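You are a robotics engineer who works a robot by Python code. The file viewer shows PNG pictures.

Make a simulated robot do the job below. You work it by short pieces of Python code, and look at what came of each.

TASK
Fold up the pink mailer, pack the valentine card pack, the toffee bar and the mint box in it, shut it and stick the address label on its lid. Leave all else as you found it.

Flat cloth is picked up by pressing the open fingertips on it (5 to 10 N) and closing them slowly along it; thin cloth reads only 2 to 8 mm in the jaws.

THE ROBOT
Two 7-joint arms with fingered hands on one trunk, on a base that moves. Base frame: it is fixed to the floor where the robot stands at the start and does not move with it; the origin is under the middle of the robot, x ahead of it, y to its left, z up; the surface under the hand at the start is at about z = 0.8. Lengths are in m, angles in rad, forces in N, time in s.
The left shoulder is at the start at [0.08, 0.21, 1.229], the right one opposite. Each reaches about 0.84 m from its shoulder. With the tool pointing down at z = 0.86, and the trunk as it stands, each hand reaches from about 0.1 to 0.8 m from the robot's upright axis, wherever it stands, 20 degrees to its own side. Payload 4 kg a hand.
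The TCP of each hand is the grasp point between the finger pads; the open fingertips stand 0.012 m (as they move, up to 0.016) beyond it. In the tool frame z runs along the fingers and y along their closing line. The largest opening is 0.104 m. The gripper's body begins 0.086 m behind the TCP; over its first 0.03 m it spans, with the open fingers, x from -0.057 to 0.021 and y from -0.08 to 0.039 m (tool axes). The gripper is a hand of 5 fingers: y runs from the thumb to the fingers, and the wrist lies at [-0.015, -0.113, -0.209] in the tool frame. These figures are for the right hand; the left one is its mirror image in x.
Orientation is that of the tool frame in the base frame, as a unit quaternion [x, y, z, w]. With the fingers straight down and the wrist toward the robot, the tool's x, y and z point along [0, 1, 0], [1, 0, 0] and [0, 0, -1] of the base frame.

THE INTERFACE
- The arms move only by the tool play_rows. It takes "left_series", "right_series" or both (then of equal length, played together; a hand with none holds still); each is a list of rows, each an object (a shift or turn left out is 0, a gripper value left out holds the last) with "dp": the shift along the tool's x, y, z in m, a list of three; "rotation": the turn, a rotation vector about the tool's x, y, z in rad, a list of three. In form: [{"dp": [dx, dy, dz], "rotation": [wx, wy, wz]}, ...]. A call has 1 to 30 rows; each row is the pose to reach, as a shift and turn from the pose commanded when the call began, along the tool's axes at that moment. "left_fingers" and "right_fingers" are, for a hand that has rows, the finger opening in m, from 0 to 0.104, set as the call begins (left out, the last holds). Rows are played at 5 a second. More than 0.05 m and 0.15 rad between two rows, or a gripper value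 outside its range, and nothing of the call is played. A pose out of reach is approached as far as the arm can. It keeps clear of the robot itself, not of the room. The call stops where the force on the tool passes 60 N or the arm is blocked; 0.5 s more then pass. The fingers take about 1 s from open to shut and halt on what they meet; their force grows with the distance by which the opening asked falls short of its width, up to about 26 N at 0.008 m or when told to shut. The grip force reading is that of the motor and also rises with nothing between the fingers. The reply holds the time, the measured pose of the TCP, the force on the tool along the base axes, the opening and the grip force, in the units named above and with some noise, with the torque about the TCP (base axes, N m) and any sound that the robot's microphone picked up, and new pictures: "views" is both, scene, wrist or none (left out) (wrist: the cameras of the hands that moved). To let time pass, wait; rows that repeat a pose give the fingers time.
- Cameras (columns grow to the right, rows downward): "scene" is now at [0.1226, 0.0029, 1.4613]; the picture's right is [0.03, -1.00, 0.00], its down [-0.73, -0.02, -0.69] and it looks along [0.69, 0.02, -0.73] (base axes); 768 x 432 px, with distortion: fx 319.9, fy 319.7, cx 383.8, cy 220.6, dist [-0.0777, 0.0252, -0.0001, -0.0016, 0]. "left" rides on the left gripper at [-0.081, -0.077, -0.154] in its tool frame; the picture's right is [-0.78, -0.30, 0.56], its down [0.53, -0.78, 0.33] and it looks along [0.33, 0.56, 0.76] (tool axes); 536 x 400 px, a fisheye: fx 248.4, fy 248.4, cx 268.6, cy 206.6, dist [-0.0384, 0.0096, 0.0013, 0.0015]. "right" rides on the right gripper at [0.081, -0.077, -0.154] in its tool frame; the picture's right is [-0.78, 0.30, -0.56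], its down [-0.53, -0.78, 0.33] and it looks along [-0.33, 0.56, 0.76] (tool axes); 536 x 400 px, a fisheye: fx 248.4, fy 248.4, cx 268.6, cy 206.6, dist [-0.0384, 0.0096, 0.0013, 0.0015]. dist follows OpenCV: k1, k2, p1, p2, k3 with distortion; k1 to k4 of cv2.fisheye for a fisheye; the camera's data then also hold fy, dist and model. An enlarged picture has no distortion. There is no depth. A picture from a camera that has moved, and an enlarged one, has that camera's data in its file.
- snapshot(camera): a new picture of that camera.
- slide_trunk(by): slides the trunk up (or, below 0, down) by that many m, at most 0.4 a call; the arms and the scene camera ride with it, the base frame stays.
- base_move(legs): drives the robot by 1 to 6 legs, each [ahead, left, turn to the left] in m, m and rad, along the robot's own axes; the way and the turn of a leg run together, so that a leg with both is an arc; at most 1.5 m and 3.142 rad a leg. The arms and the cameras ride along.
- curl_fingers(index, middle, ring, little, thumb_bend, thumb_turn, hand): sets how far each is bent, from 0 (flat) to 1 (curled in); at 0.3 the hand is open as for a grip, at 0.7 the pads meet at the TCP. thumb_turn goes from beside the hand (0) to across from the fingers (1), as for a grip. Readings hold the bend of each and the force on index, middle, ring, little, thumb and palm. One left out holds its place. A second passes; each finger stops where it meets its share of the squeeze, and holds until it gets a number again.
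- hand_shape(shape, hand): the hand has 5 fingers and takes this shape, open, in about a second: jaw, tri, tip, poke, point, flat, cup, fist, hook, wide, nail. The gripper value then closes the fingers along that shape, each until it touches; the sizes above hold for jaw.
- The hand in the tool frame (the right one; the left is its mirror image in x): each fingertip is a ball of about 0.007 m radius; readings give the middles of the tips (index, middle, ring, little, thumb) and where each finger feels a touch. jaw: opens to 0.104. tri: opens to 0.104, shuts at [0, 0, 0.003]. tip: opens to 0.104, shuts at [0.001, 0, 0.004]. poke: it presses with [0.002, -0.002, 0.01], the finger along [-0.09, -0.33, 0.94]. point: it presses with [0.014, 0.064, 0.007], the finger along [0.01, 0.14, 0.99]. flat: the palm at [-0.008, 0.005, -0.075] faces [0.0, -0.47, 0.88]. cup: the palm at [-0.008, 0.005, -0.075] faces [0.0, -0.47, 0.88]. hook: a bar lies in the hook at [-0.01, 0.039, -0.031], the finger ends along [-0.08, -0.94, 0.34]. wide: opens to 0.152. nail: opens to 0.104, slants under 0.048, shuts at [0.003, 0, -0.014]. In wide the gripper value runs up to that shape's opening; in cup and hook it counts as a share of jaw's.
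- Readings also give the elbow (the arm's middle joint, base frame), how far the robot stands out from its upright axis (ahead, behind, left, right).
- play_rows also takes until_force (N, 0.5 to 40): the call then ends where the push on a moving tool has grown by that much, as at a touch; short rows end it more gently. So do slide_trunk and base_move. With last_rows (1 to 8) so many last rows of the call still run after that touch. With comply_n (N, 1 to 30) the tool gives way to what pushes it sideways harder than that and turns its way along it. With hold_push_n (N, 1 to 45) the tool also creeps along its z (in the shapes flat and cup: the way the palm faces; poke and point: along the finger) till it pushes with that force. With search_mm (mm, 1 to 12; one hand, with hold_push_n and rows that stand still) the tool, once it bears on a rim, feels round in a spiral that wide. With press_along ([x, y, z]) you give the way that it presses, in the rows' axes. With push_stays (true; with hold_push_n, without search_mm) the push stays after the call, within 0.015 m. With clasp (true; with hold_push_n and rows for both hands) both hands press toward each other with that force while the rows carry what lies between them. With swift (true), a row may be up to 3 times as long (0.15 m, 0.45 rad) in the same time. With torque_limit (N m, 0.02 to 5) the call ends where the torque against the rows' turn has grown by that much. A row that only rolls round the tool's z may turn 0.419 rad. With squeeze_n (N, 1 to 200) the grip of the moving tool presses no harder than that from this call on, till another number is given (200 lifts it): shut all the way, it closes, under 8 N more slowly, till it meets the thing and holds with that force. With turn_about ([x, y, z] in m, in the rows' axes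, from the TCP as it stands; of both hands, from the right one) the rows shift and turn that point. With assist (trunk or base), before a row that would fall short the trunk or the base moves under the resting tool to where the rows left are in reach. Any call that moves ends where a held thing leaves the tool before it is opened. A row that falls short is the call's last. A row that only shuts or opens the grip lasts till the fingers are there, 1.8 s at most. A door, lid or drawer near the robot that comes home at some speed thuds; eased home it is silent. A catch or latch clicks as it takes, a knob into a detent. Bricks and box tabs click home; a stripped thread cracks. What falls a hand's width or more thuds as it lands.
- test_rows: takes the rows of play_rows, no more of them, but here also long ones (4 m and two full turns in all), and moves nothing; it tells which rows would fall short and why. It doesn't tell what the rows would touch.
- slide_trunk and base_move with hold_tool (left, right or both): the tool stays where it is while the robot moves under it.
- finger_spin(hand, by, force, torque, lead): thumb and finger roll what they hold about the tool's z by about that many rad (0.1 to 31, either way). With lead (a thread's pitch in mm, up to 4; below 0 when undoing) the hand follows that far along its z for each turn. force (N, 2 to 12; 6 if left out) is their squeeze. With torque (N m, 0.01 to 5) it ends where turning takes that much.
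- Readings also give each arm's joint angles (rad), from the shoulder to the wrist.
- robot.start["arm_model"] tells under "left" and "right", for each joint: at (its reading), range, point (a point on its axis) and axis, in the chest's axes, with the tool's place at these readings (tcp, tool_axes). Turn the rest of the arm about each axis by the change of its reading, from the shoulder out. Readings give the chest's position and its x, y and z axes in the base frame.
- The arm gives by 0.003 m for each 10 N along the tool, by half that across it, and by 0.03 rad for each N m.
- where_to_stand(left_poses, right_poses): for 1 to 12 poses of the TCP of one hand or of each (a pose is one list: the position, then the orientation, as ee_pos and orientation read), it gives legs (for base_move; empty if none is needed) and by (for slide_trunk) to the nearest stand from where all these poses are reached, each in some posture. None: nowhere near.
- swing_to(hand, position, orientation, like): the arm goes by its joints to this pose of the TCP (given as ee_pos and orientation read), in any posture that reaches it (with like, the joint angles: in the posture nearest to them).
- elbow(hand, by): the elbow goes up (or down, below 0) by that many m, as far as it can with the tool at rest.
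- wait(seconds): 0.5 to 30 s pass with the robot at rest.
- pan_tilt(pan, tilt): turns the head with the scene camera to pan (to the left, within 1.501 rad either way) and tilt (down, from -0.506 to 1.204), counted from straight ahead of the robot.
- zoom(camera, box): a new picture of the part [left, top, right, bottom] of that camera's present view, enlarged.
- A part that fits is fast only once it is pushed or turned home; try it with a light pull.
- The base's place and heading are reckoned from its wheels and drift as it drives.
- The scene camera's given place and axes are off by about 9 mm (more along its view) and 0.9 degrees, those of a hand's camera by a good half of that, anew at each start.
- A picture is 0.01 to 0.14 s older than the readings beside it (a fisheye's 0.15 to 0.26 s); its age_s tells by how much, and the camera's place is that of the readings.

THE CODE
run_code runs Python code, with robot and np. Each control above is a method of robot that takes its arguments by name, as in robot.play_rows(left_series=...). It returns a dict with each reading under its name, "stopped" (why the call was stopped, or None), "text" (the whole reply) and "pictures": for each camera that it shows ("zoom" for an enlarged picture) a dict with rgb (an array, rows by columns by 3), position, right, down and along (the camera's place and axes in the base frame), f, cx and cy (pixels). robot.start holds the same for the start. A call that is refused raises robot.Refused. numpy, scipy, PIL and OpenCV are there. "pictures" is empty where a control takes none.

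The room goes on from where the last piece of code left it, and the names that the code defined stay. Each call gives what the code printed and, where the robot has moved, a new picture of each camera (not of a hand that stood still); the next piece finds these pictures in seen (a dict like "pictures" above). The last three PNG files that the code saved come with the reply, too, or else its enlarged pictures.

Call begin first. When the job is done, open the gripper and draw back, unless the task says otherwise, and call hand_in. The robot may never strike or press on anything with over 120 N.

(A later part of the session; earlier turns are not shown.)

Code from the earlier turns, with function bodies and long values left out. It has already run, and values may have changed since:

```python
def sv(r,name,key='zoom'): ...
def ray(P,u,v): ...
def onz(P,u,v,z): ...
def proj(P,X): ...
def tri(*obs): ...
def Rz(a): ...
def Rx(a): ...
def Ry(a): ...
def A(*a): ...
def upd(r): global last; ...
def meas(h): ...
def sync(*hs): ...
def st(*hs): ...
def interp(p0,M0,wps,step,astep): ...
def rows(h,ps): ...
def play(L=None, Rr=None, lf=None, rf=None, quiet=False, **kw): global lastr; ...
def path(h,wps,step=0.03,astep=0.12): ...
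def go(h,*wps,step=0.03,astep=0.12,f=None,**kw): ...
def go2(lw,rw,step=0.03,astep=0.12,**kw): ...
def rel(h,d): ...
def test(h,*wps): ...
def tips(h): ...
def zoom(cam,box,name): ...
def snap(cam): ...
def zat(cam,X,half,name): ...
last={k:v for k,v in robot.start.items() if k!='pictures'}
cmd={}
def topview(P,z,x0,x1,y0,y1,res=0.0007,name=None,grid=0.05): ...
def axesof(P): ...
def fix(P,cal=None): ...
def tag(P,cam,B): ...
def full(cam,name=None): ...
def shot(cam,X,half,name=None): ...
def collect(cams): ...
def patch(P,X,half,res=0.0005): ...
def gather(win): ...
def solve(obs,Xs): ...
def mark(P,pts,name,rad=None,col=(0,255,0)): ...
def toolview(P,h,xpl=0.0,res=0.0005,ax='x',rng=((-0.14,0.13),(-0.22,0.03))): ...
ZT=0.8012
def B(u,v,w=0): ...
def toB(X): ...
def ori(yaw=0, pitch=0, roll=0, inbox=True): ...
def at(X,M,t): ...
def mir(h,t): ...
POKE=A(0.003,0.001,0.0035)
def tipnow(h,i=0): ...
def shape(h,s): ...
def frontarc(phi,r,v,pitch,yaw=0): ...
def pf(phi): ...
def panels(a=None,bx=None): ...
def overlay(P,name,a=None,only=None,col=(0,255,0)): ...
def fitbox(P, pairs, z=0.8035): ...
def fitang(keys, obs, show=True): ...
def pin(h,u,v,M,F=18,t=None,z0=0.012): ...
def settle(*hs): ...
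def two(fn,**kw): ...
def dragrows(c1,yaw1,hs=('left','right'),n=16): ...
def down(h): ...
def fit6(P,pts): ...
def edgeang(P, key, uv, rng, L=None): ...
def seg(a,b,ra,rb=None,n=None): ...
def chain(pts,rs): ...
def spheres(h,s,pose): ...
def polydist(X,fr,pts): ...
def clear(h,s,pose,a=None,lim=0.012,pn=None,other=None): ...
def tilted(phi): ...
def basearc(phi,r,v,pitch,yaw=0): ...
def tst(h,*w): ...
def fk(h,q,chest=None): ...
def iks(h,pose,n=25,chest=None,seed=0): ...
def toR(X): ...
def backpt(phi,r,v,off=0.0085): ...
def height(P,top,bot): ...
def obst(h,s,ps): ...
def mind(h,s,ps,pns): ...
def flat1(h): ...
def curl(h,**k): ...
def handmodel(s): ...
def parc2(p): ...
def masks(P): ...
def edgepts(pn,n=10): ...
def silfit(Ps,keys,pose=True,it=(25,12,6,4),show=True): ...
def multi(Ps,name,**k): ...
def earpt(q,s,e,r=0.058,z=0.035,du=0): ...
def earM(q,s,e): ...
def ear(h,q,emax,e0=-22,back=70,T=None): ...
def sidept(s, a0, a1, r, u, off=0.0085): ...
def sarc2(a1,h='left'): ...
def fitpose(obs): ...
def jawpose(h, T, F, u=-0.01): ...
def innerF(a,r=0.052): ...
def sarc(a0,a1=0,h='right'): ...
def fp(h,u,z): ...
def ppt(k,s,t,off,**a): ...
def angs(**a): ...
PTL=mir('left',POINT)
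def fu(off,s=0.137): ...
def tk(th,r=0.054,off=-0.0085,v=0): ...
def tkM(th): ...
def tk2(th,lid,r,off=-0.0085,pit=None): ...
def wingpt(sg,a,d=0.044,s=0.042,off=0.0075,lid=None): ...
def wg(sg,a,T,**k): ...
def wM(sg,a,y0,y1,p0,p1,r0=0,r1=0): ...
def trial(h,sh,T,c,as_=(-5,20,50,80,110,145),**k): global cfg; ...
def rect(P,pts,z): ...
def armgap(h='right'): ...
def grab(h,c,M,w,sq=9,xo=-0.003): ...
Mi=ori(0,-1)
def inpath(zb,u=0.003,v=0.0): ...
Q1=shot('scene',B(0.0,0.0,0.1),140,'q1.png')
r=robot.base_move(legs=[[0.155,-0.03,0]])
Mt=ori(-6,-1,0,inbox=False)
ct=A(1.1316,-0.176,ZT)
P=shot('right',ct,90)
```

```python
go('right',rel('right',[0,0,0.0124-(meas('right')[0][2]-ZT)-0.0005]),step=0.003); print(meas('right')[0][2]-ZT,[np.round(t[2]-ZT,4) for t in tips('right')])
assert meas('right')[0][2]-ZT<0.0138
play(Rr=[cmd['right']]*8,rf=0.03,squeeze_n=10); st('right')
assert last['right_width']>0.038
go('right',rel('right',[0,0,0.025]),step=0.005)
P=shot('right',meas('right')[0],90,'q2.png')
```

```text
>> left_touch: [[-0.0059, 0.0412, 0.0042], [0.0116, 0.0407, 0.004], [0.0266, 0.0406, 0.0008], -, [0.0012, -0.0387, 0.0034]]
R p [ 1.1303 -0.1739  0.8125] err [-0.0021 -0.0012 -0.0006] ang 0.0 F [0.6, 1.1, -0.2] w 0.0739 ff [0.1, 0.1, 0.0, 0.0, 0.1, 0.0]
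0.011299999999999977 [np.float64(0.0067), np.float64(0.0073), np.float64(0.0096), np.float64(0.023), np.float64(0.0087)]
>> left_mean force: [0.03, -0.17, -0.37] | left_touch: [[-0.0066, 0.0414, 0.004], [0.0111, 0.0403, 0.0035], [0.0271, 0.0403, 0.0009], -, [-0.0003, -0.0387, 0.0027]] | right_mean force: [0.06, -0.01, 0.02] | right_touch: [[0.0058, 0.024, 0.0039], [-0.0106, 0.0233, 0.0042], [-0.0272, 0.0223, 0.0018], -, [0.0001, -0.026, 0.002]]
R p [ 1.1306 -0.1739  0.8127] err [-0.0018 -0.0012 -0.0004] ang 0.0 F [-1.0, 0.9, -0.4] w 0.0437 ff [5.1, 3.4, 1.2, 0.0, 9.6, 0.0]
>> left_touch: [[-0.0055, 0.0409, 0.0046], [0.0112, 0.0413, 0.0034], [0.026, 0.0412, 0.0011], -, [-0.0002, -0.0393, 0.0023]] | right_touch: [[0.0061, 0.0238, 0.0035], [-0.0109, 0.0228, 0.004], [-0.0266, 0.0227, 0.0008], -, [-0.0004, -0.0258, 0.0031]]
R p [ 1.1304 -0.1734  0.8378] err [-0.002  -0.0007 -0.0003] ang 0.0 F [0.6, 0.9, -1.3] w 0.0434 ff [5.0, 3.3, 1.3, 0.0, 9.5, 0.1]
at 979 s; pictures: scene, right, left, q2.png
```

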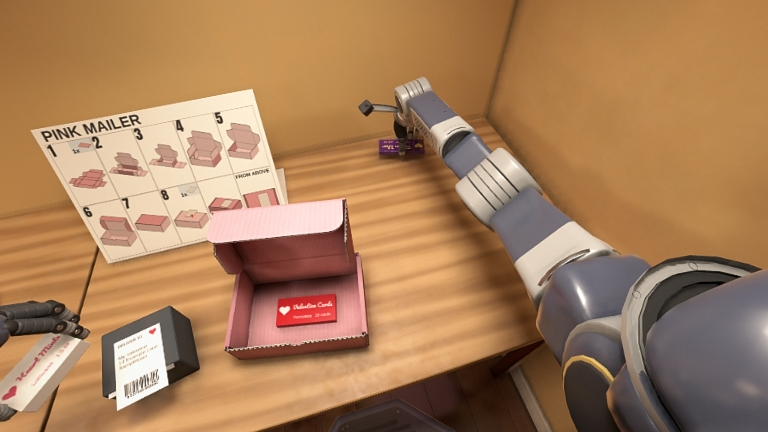

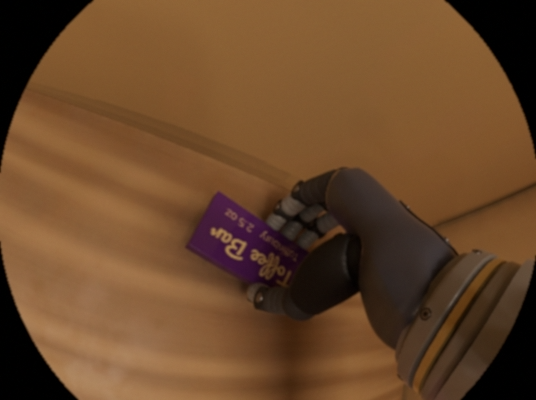

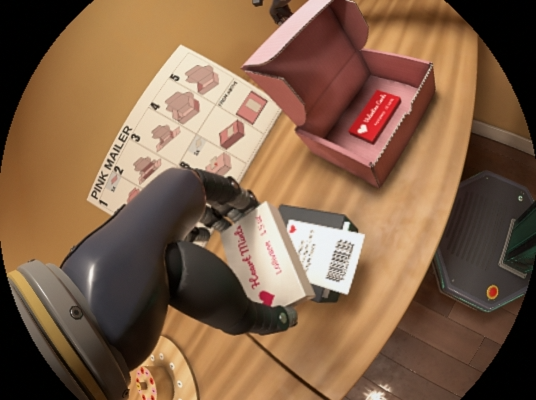

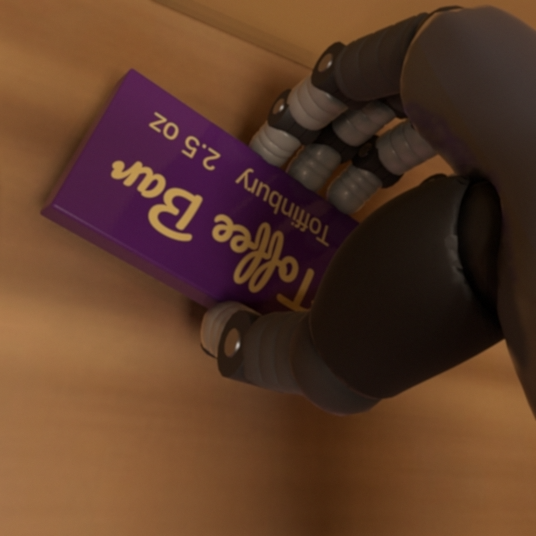

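```python
go('right',(A(1.09,-0.17,0.9),ori(-4,0,0,inbox=False)),(A(0.85,-0.17,0.94),ori(3,0,0,inbox=False)),quiet=True)
r=robot.base_move(legs=[[-0.15,0.03,0]]); upd(r); print(r['stopped'], last['robot x, y, heading']); sync(); st()
Q1=shot('scene',B(0.0,0.0,0.1),140,'q1.png'); overlay(Q1,'o.png')
```

```text
R p [ 0.8463 -0.1716  0.9399] err [-0.0037 -0.0016 -0.0001] ang 0.6 F [0.1, 0.1, -1.5] w 0.0436 ff [5.0, 3.0, 1.1, 0.0, 9.2, 0.0]
None [0.19, -0.0168, 0.147]
L p [0.4283 0.3646 1.0188] err [0. 0. 0.] ang 0.0 F [0.1, -0.2, -0.4] w 0.0784 ff [3.3, 2.7, 1.3, 0.1, 7.3, 0.1]
R p [ 0.6962 -0.1639  0.9391] err [0. 0. 0.] ang 0.0 F [0.2, 0.1, -0.4] w 0.0431 ff [4.9, 3.3, 1.1, 0.0, 9.3, 0.1]
at 983 s; pictures: scene, right, left, q1.png, o.png
```

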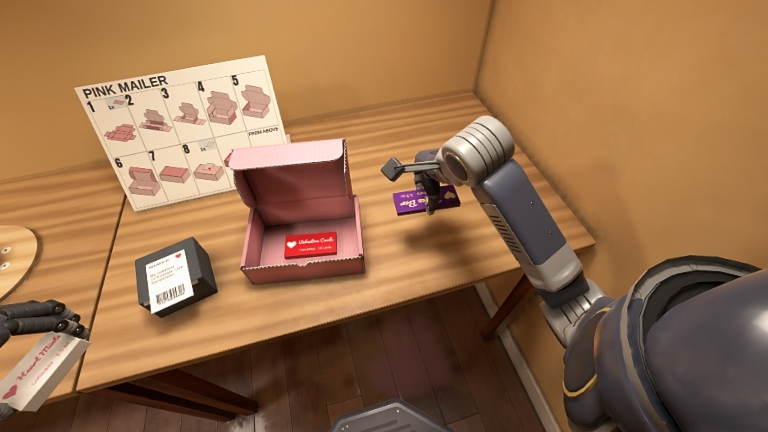

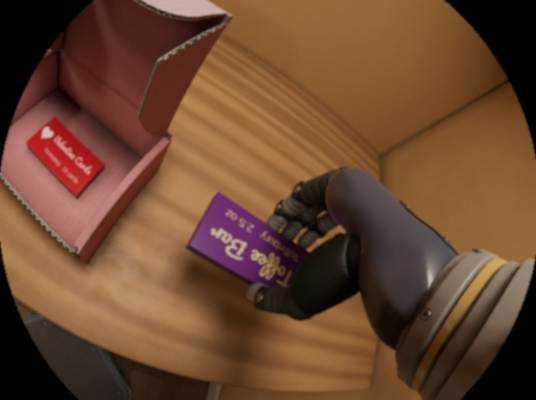

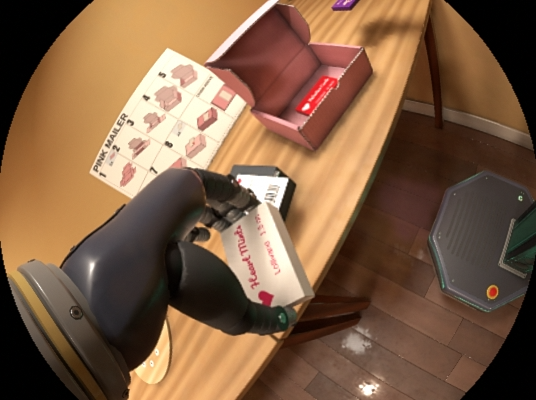

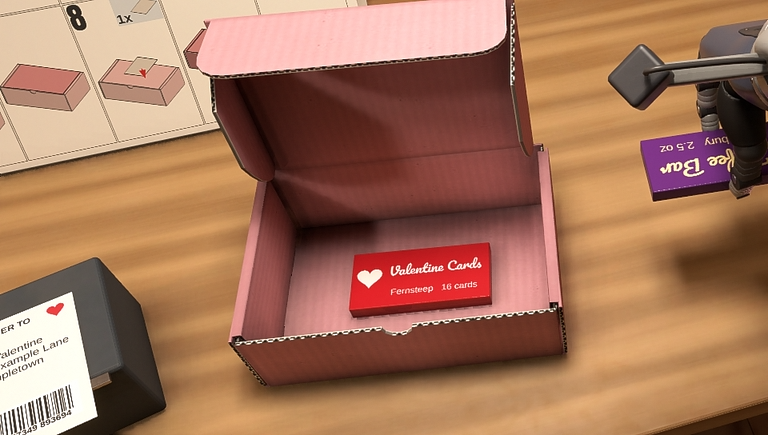

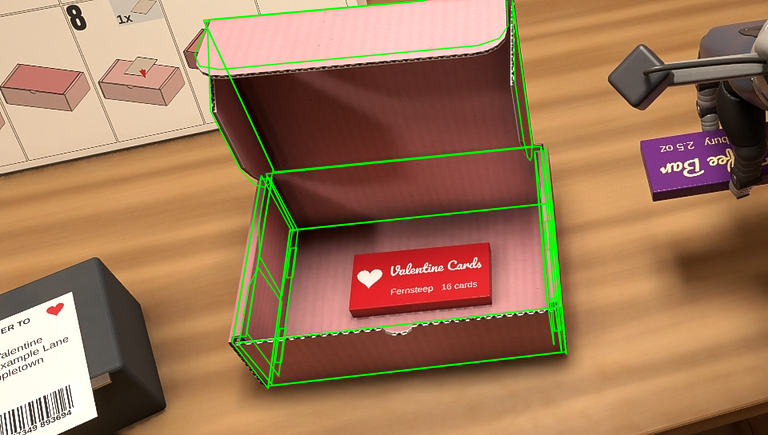

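```python
W=[(B(-0.06,-0.2,0.135),ori(3,4)),(B(-0.06,-0.05,0.135),ori(0,8))]+inpath(0.027,u=0.002)
go('right',*W[:3],step=0.025,quiet=True); go('right',*W[3:],step=0.01,quiet=True)
go('right',(B(0.002,0,0.017),Mi),step=0.003,until_force=2.0,quiet=True); print(toB(meas('right')[0]),lastr['stopped']); sync('right') if sync.__code__.co_flags&4 else sync()
play(Rr=[cmd['right']]*6,rf=0.066,quiet=True); st('right')
go('right',*[w for w in inpath(0.03)[::-1]],step=0.012,quiet=True)
P=shot('right',B(0,0,0.01),90,'q2.png')
go('right',(B(-0.065,-0.02,0.135),ori(0,8)),(B(-0.065,-0.25,0.15),ori(20,8)),quiet=True)
Q1=shot('scene',B(0.0,0.0,0.1),140,'q1.png')
```

```text
R p [0.6638 0.0883 0.9265] err [-0.0015  0.0008  0.0003] ang 0.3 F [0.4, 0.3, -0.9] w 0.0425 ff [4.7, 3.6, 0.9, 0.0, 9.3, 0.0]
R p [0.7028 0.0877 0.8391] err [ 0.0005  0.0008 -0.0011] ang 0.1 F [-0.5, -0.1, -1.6] w 0.0431 ff [5.1, 4.0, 0.6, 0.0, 9.5, 0.1]
STOPPED stopped in row 6 (right hand): the force on the tool changed by as much as was asked; the commanded pose now lies on the row's line, as far along as the tool got
R p [0.7023 0.0876 0.8295] err [0. 0. 0.] ang 0.0 F [-0.6, 0.4, -0.6] w 0.0431 ff [5.3, 3.9, 0.5, 0.0, 9.6, 0.1]
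[0.002  0.0007 0.0283] stopped in row 6 (right hand): the force on the tool changed by as much as was asked; the commanded pose now lies on the row's line, as far along as the tool got
R p [0.7023 0.0876 0.8295] err [0. 0. 0.] ang 0.0 F [0.2, -0.8, -0.4] w 0.0673 ff [0.1, 0.0, 0.1, 0.0, 0.1, 0.0]
R p [0.6655 0.0863 0.9256] err [ 0.0002 -0.0012 -0.0006] ang 0.4 F [0.2, -0.3, -0.1] w 0.0673 ff [0.1, 0.0, 0.0, 0.0, 0.0, 0.0]
R p [ 0.6331 -0.1637  0.9523] err [ 0.0017 -0.0017  0.0011] ang 0.2 F [0.0, -0.7, 0.4] w 0.0673 ff [0.0, 0.0, 0.0, 0.0, 0.0, 0.1]
at 999 s; pictures: scene, right, q2.png, q1.png
```

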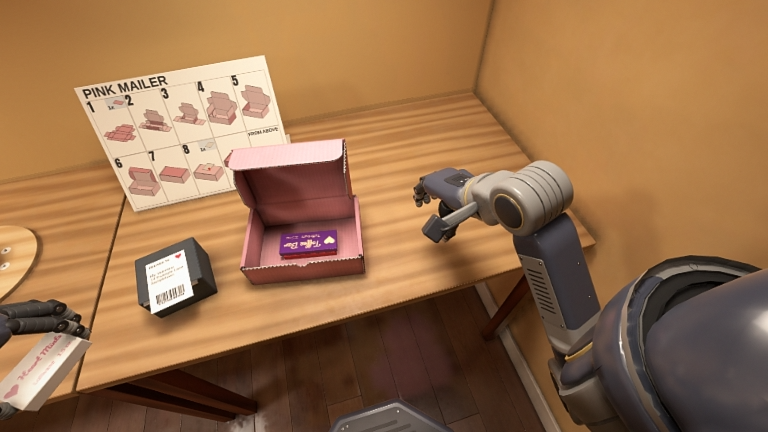

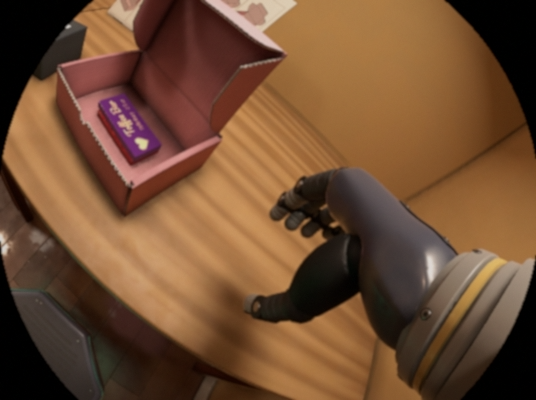

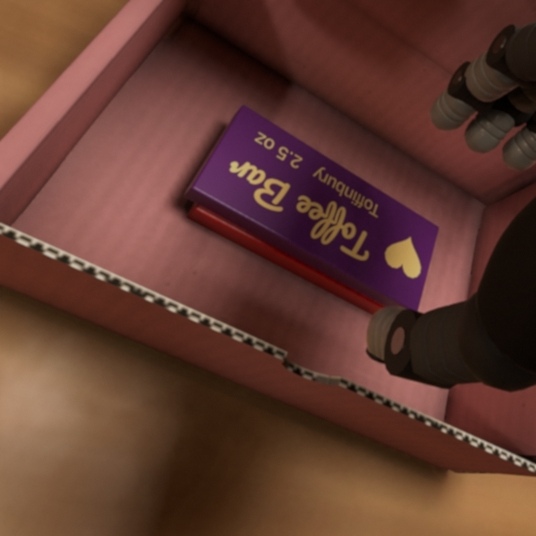

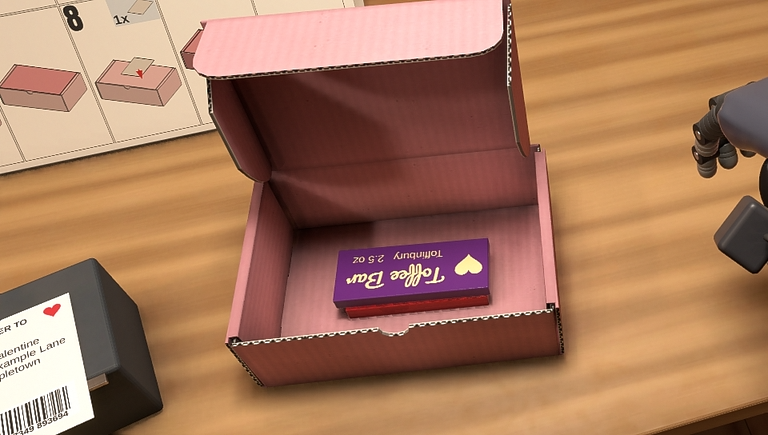

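```python
for yw in (-90,-80,-70,-60,-45):
    print(yw,'|',clear('left',0.092,(B(0.0,0.0,0.039),ori(yw,-1.5)),lim=0.025),'|',clear('left',0.092,(B(-0.012,0.0,0.06),ori(yw,-1.5)),lim=0.02),'|',clear('left',0.092,(B(-0.035,0.0,0.10),ori(yw,-1.5)),lim=0.02))
P=shot('left',meas('left')[0],90,'q3.png'); print(last['left_width'])
```

```text
-90 | wrist/tuck:-27 wrist/wl:-14 others/base:24 index/base:25 | wrist/tuck:-14 wrist/wl:6 | palm/tuck:11 wrist/tuck:17
-80 | wrist/tuck:-11 wrist/wl:-5 others/b:18 others/lid:18 others/base:24 palm/lid:24 index/base:25 | wrist/tuck:0 wrist/wl:13 | palm/tuck:17
-70 | wrist/tuck:4 wrist/wl:7 others/b:10 others/lid:10 palm/lid:20 others/base:24 index/base:25 | wrist/tuck:14 | 
-60 | others/b:4 others/lid:4 wrist/tuck:18 palm/lid:19 wrist/wl:20 others/base:24 index/base:25 | others/lid:17 | 
-45 | others/b:-2 others/lid:-1 palm/lid:19 others/base:24 index/base:25 | others/lid:12 others/b:16 thumb/f:18 | thumb/f:16
0.0798
at 999 s; pictures: q3.png
```

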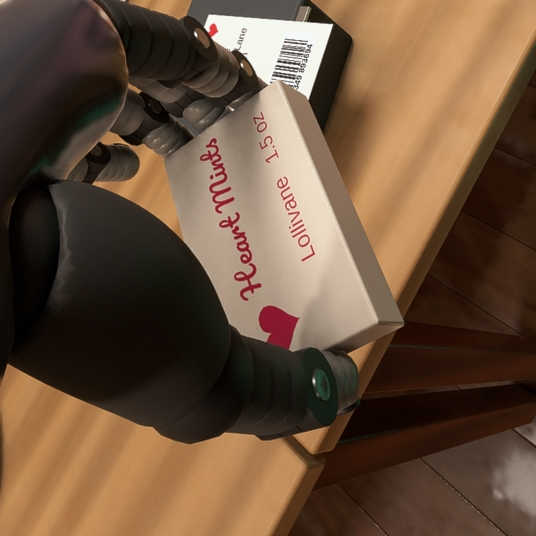

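```python
Mm=ori(-65,-1.5)
W=[(B(-0.075,0.12,0.18),ori(-50,0)),(B(-0.06,0.0,0.14),Mm),(B(-0.035,0.0,0.10),Mm),(B(-0.016,0.0,0.066),Mm),(B(-0.006,0.0,0.05),Mm)]
for w in path('left',W,step=0.02):
    c=clear('left',0.08,w,lim=0.013)
    if c: print(toB(w[0]),c)
tst('left',*W)
go('left',*W[:2],step=0.025,quiet=True); go('left',*W[2:],step=0.01,quiet=True)
go('left',(B(-0.006,0,0.028),Mm),step=0.003,until_force=2.0,quiet=True); print(toB(meas('left')[0]),lastr['stopped']); sync()
assert toB(meas('left')[0])[2]<0.044
play(L=[cmd['left']]*6,lf=0.093,quiet=True); st('left')
go('left',*W[::-1][:4],step=0.012,quiet=True)
P=shot('left',B(0,0,0.03),90,'q3.png')
go('left',W[0],(B(-0.1,0.2,0.2),ori(-40,10)),quiet=True)
Q1=shot('scene',B(0.0,0.0,0.1),140,'q1.png')
```

```text
every row is in reach
L p [0.6386 0.0893 0.9423] err [-0.0017  0.0014  0.0011] ang 0.2 F [0.1, 1.6, -0.5] w 0.0796 ff [4.1, 2.4, 0.9, 0.0, 7.3, 0.1]
L p [0.694  0.0895 0.8531] err [-0.0003  0.0024  0.0019] ang 0.2 F [0.7, 0.6, 0.1] w 0.079 ff [3.8, 2.4, 1.2, 0.0, 7.4, 0.0]
STOPPED stopped in row 6 (left hand): the force on the tool changed by as much as was asked; the commanded pose now lies on the row's line, as far along as the tool got
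L p [0.693  0.0869 0.8426] err [0. 0. 0.] ang 0.0 F [0.2, 1.0, 0.0] w 0.0789 ff [3.9, 2.9, 1.2, 0.1, 7.4, 0.0]
[-0.0073 -0.0002  0.0414] stopped in row 6 (left hand): the force on the tool changed by as much as was asked; the commanded pose now lies on the row's line, as far along as the tool got
L p [0.6929 0.087  0.8425] err [-0.0001  0.0001 -0.0001] ang 0.0 F [0.0, -0.7, -0.6] w 0.0936 ff [0.0, 0.1, 0.0, 0.1, 0.0, 0.0]
L p [0.6411 0.0901 0.941 ] err [ 0.0008  0.0022 -0.0002] ang 0.4 F [-0.5, -0.4, 0.2] w 0.0936 ff [0.1, 0.1, 0.0, 0.1, 0.0, 0.0]
L p [0.6046 0.289  0.9997] err [ 0.0013  0.0005 -0.0015] ang 0.1 F [0.0, 0.1, 0.1] w 0.0936 ff [0.1, 0.0, 0.1, 0.1, 0.0, 0.0]
at 1015 s; pictures: scene, left, q3.png, q1.png
```

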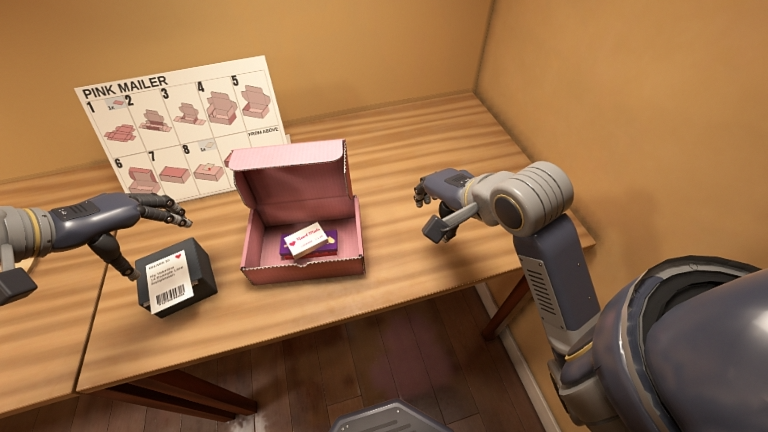

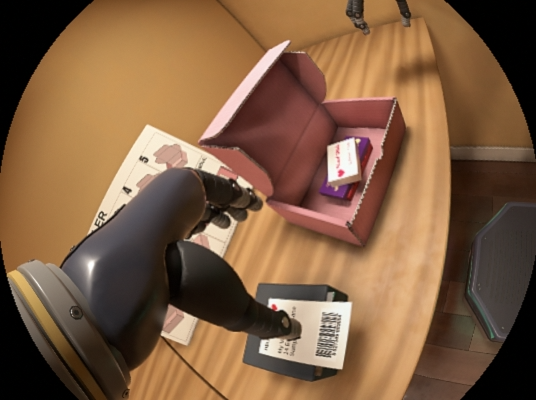

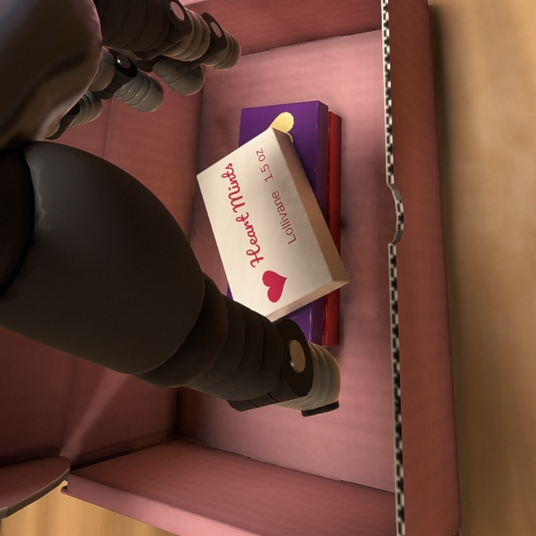

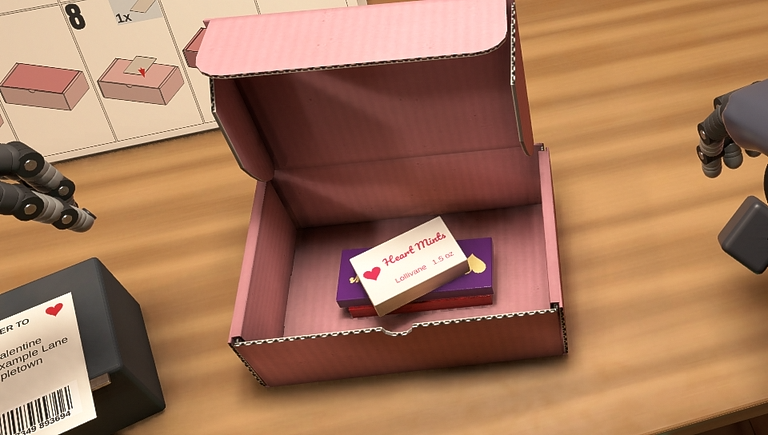

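```python
def lidM(a): return ori(np.interp(a,[0,60],[-15,-45]),np.interp(a,[0,30,65,93],[-10,0,14,32]))
def lp(a,s=0.131,off=-0.0075,v=0,T=None): return at(ppt('lid',s,v,off,lid=a),lidM(a),PTL if T is None else T)
for a in (-3,10,30,50,65,80,93):
    print(a,clear('left','point',lp(a),angs(lid=a,tuck=90),lim=0.015),obst('left','point',lp(a))['disp'])
tst('left',lp(-3,s=0.2,off=-0.02),lp(-3,off=-0.02),*[lp(a) for a in (0,30,65,93)])
def tM(): return ori(30,66)
def tp(a,th,r=0.04,off=-0.0085,T=None): return at(ppt('tuck',r,0,off,lid=a,tuck=th),tM(),POKE if T is None else T)
for a,th in ((65,87),(65,106),(73,105)):
    print(a,th,toB(ppt('tuck',0.062,0,0,lid=a,tuck=th)),clear('right','poke',tp(a,th),angs(lid=a,tuck=th),lim=0.015,other=('point',lp(a))))
tst('right',tp(65,87,off=-0.05),tp(65,87),tp(73,105))
```

```text
-3 index/lid:-1 index/tuck:-1 thumb/tuck:2 others/tuck:11 0.249
10 index/lid:-1 index/tuck:2 thumb/tuck:7 thumb/lid:14 0.238
30 index/lid:-1 index/tuck:6 thumb/tuck:10 thumb/lid:11 others/lid:15 others/tuck:15 0.211
50 index/lid:-1 index/tuck:9 thumb/lid:10 thumb/tuck:10 others/lid:13 others/tuck:13 0.174
65 index/lid:-1 index/tuck:11 others/lid:11 others/tuck:11 thumb/lid:11 thumb/tuck:11 0.143
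80 index/lid:-1 others/lid:6 others/tuck:6 thumb/lid:11 thumb/tuck:11 index/tuck:12 0.107
93 index/lid:-1 others/f:0 others/lid:1 others/tuck:1 thumb/f:6 others/wl:8 others/s1l:10 others/s2l:10 thumb/lid:11 thumb/tuck:11 index/tuck:12 0.067
every row is in reach
65 87 [-0.0845 -0.      0.093 ] index/tuck:0
65 106 [-0.0654 -0.      0.0855] index/tuck:0 others/lid:13 others/tuck:13
73 105 [-0.0665 -0.      0.0652] index/tuck:0 index/f:6 others/lid:8 others/tuck:8
every row is in reach
at 1015 s; pictures: scene
```

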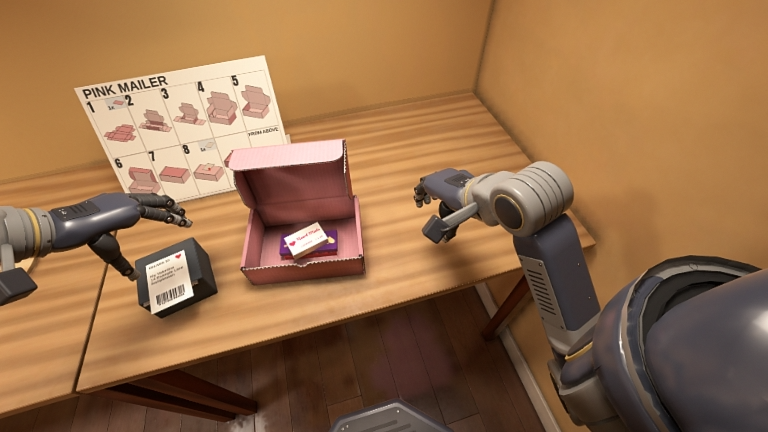

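```python
def lidM(a): return ori(np.interp(a,[0,60],[-15,-45]),np.interp(a,[0,30,65,93],[-18,-6,8,22]))
def ls(a): return np.interp(a,[0,35],[0.136,0.128])
for a in (-3,10,30,50,65,80,93):
    print(a,clear('left','point',lp(a,s=ls(a)),angs(lid=a,tuck=90),lim=0.012))
shape('right','point'); shape('right','poke'); print(last['right_bend']); TR=tipnow('right',0).copy()
shape('left','point'); r=robot.wait(seconds=0.5); upd(r); TL_=tipnow('left',0).copy(); print(TL_,TR)
go('right',at(B(-0.15,-0.10,0.11),ori(40,60),TR),quiet=True)
go('left',at(B(-0.04,0.12,0.31),ori(-25,0),TL_),lp(-3,s=0.21,off=-0.02,T=TL_),quiet=True)
go('left',lp(-3,s=0.137,off=-0.014,T=TL_),step=0.015)
Ps=[full(c) for c in ('scene','right','left')]; multi(Ps,'m.png')
```

```text
-3 index/lid:-1 index/tuck:1 thumb/tuck:11
10 index/lid:-1 index/tuck:3
30 index/lid:-1 index/tuck:8 thumb/lid:10 thumb/tuck:10
50 index/lid:-1 thumb/lid:10 thumb/tuck:10 index/tuck:12
65 index/lid:-1 thumb/lid:11 thumb/tuck:11
80 index/lid:-1
93 index/lid:-1 others/f:9 thumb/f:11 others/lid:12 others/tuck:12
[0.73, 0.93, 0.95, 0.96, 1.0, 0.86]
[-0.0145  0.0633  0.    ] [ 0.004  -0.0081  0.0004]
R p [ 0.5541 -0.0113  0.9204] err [-0.      0.0002  0.002 ] ang 0.3 F [0.1, 0.2, 1.3] w 0.0002 ff [0.1, 0.0, 0.0, 0.0, 0.0, 0.0]
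L p [0.7697 0.119  1.1016] err [ 0.0017  0.0035 -0.0016] ang 0.2 F [-0.2, -0.5, 0.0] w 0.096 ff [0.0, 0.1, 0.0, 0.0, 0.0, 0.0]
L p [0.755  0.1177 1.0285] err [ 0.0006  0.002  -0.0027] ang 0.2 F [-0.5, -0.4, 0.8] w 0.096 ff [0.0, 0.1, 0.0, 0.1, 0.0, 0.0]
at 1031 s; pictures: scene, right, left, m.png
```

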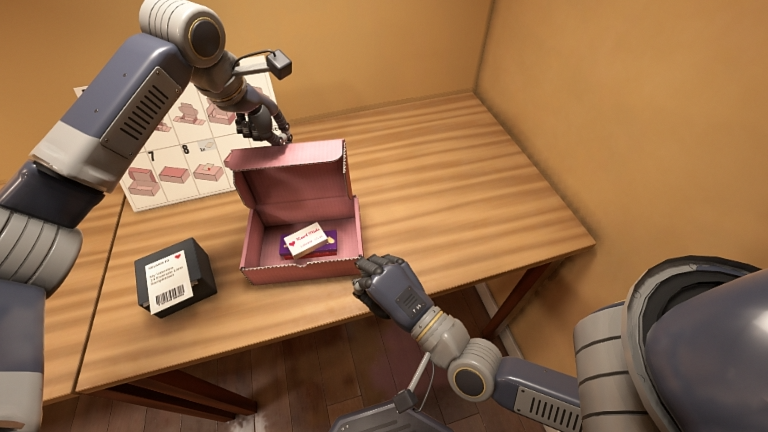

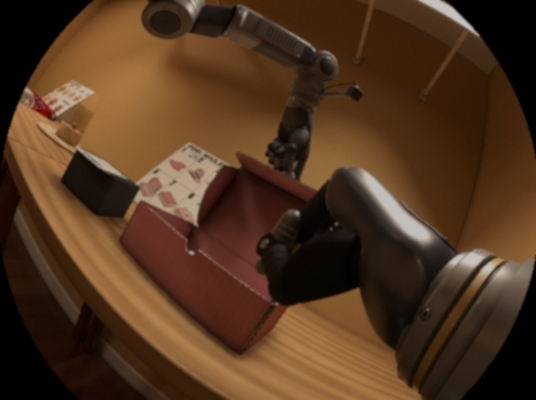

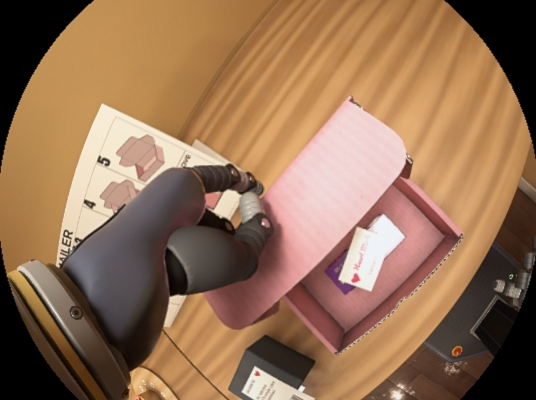

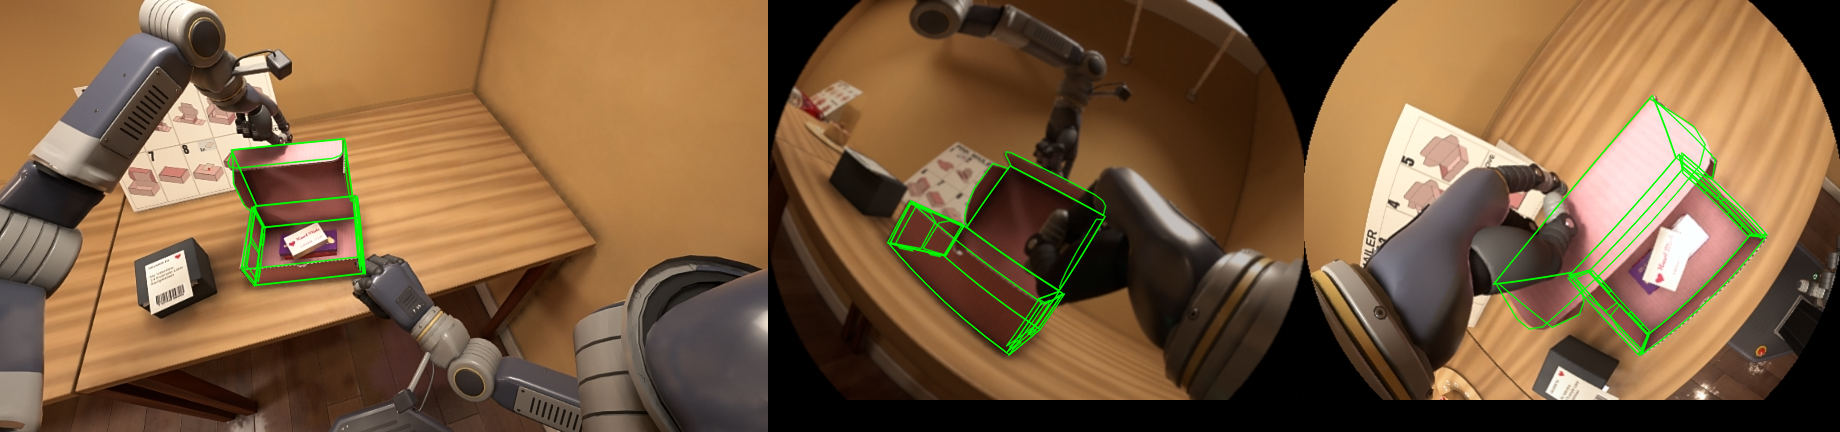

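```python
go('right',at(B(-0.12,-0.20,0.12),ori(40,55),TR),quiet=True)
shape('right','point'); r=robot.wait(seconds=0.7); upd(r); shape('right','poke'); print(last['right_bend']); TR=tipnow('right',0).copy()
def lidgo(a0,a1,da=2.5):
    n=int(np.ceil(abs(a1-a0)/da)); ps=[lp(a,s=ls(a),T=TL_) for a in np.linspace(a0,a1,n+1)[1:]]
    play(L=ps+[ps[-1]]*2,quiet=True); st('left'); print(a1,toB(tips('left')[0]),last['left_touch'],lastr.get('heard'))
go('left',lp(-3,s=0.136,T=TL_),step=0.004,quiet=True)
lidgo(-3,15); lidgo(15,30)
Ps=[shot('scene',B(0,0,0.1),140),shot('right',B(0,0,0.1),110),full('left')]; multi(Ps,'m.png',a=angs(lid=28))
```

```text
R p [ 0.5845 -0.1098  0.9287] err [0.0014 0.0017 0.0006] ang 0.4 F [0.0, 0.8, 0.2] w 0.0002 ff [0.0, 0.0, 0.1, 0.0, 0.1, 0.0]
[0.71, 0.93, 0.95, 0.96, 1.0, 1.0]
L p [0.7483 0.1171 1.0293] err [ 0.0004  0.0013 -0.0016] ang 0.1 F [-0.6, 0.3, -0.9] w 0.096 ff [0.0, 0.1, 0.0, 0.0, 0.0, 0.0]
L p [0.7099 0.124  1.0202] err [ 0.0011  0.0001 -0.0011] ang 0.3 F [0.0, 0.5, 0.7] w 0.0002 ff [1.0, 0.0, 0.0, 0.1, 0.0, 0.1]
15 [0.0604 0.001  0.2059] [[-0.0162, 0.0576, 0.002], None, None, None, None] None
L p [0.6818 0.1336 1.0014] err [ 0.0002  0.0023 -0.0006] ang 0.4 F [0.9, 0.7, 1.9] w 0.0002 ff [1.5, 0.0, 0.1, 0.1, 0.1, 0.0]
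30 [0.0278 0.0032 0.1936] [[-0.0163, 0.0585, 0.0027], None, None, None, None] None
at 1043 s; pictures: scene, right, left, m.png
```

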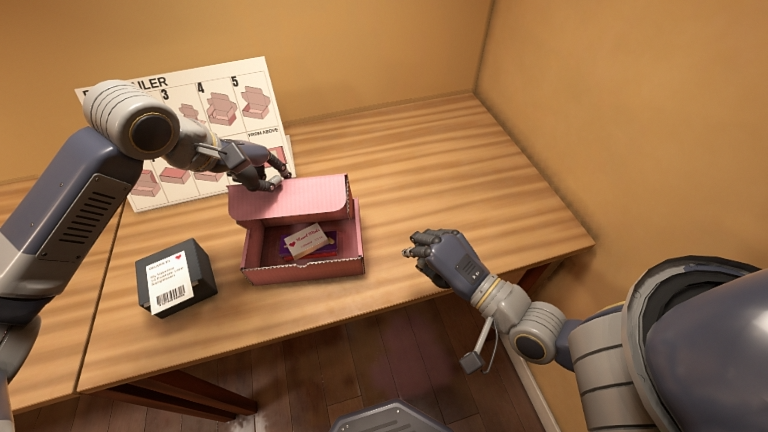

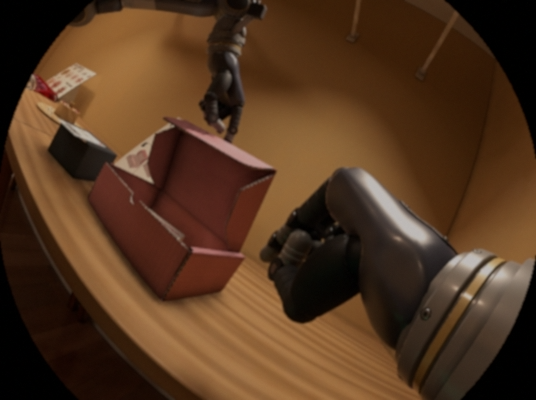

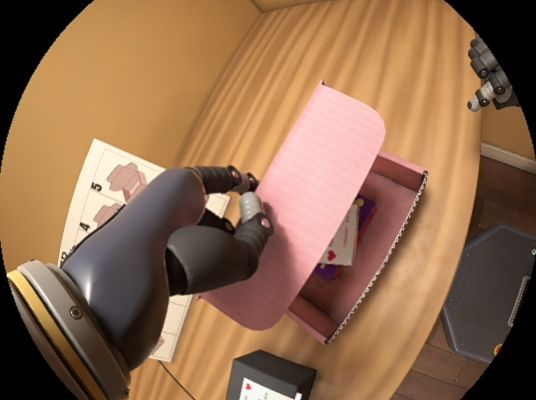

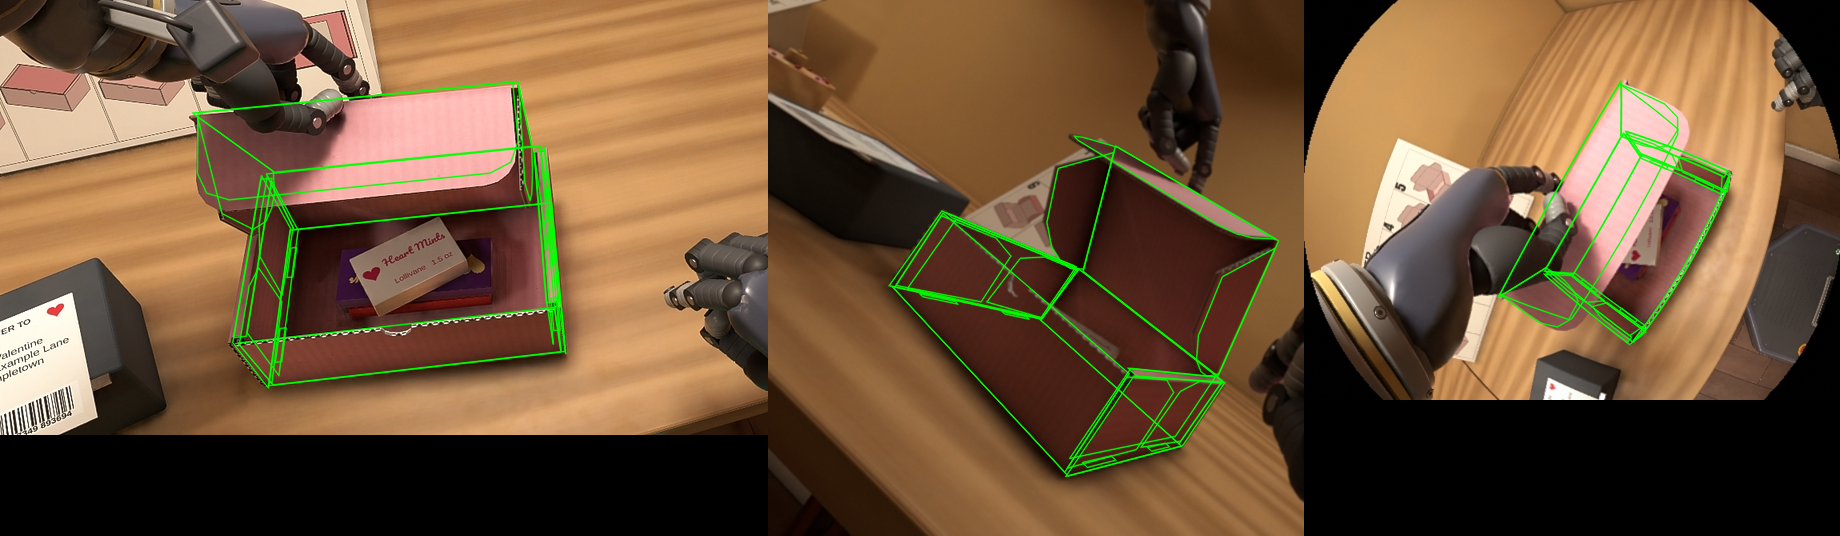

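```python
lidgo(30,40); lidgo(40,48)
Ps=[shot('scene',B(0,0,0.1),110,'q1.png'),shot('right',B(0.02,-0.08,0.1),70,'q2.png'),shot('left',B(0.0,0.09,0.08),70,'q3.png')]
```

```text
L p [0.6681 0.1375 0.9866] err [0.0018 0.0018 0.0008] ang 0.2 F [0.5, -1.3, 2.0] w 0.0002 ff [2.0, 0.0, 0.0, 0.1, 0.1, 0.0]
40 [0.0103 0.0027 0.1833] [[-0.0165, 0.0588, 0.0026], None, None, None, None] None
L p [0.6566 0.1395 0.9726] err [0.0009 0.0007 0.0012] ang 0.3 F [1.0, 0.0, 2.3] w 0.0002 ff [1.6, 0.1, 0.0, 0.0, 0.1, 0.1]
48 [-0.0051  0.0023  0.171 ] [[-0.0179, 0.0582, 0.0044], None, None, None, None] None
at 1046 s; pictures: scene, left, q1.png, q2.png, q3.png
```

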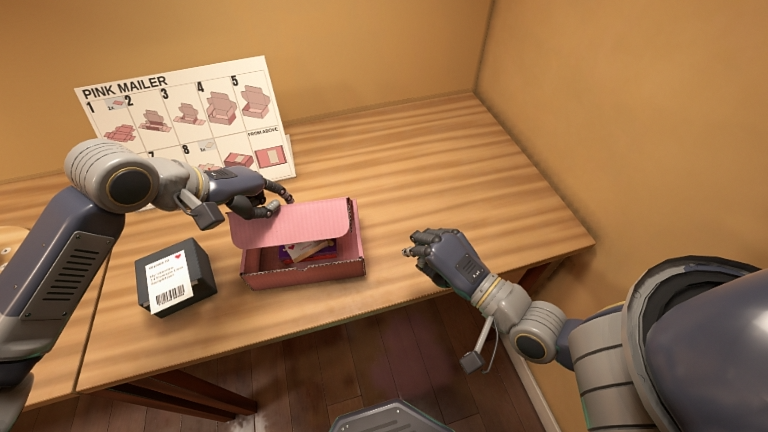

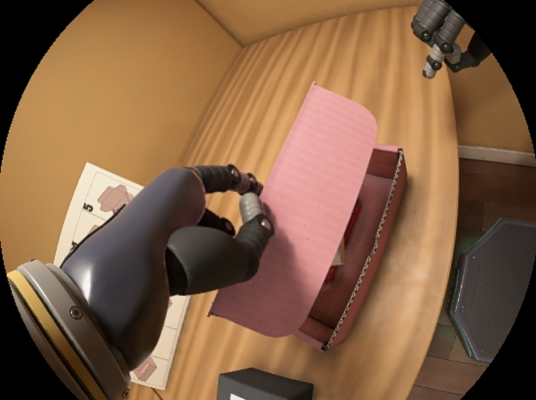

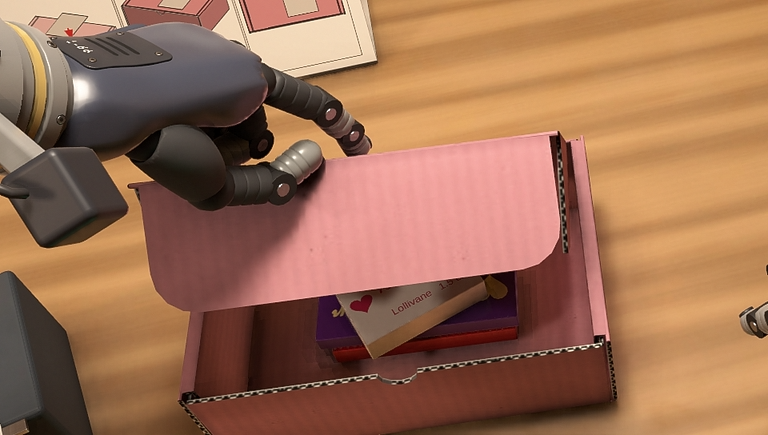

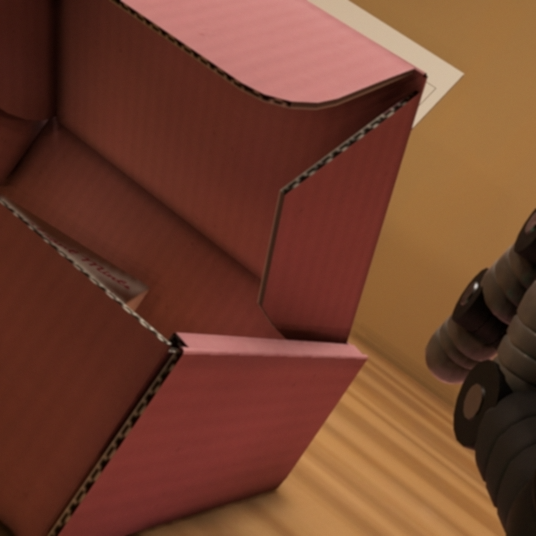

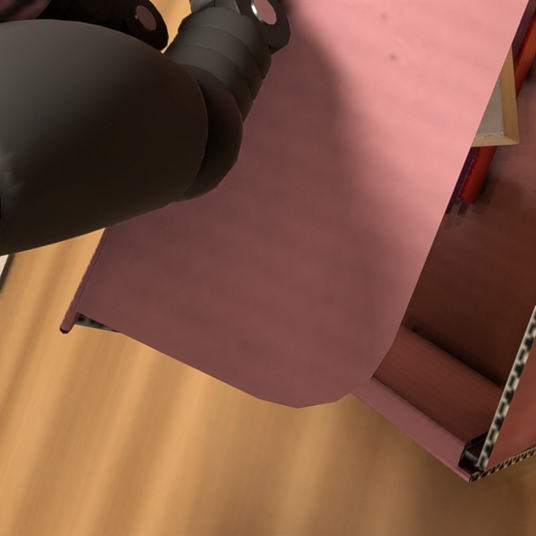

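```python
lidgo(48,62)
Q1=shot('scene',B(-0.03,0,0.1),110,'q1.png');Q2=shot('right',B(-0.04,-0.03,0.1),80,'q2.png');Q3=shot('left',B(-0.06,0.0,0.09),110,'q3.png')
multi([Q1,Q2,Q3],'m.png',a=angs(lid=61))
```

```text
L p [0.6413 0.1438 0.9432] err [0.0003 0.0012 0.0014] ang 0.1 F [0.9, -0.2, 2.5] w 0.0002 ff [1.8, 0.1, 0.1, 0.0, 0.0, 0.0]
62 [-0.0254  0.0021  0.1492] [[-0.0159, 0.0599, 0.0045], None, None, None, None] None
at 1048 s; pictures: scene, left, q2.png, q3.png, m.png
```

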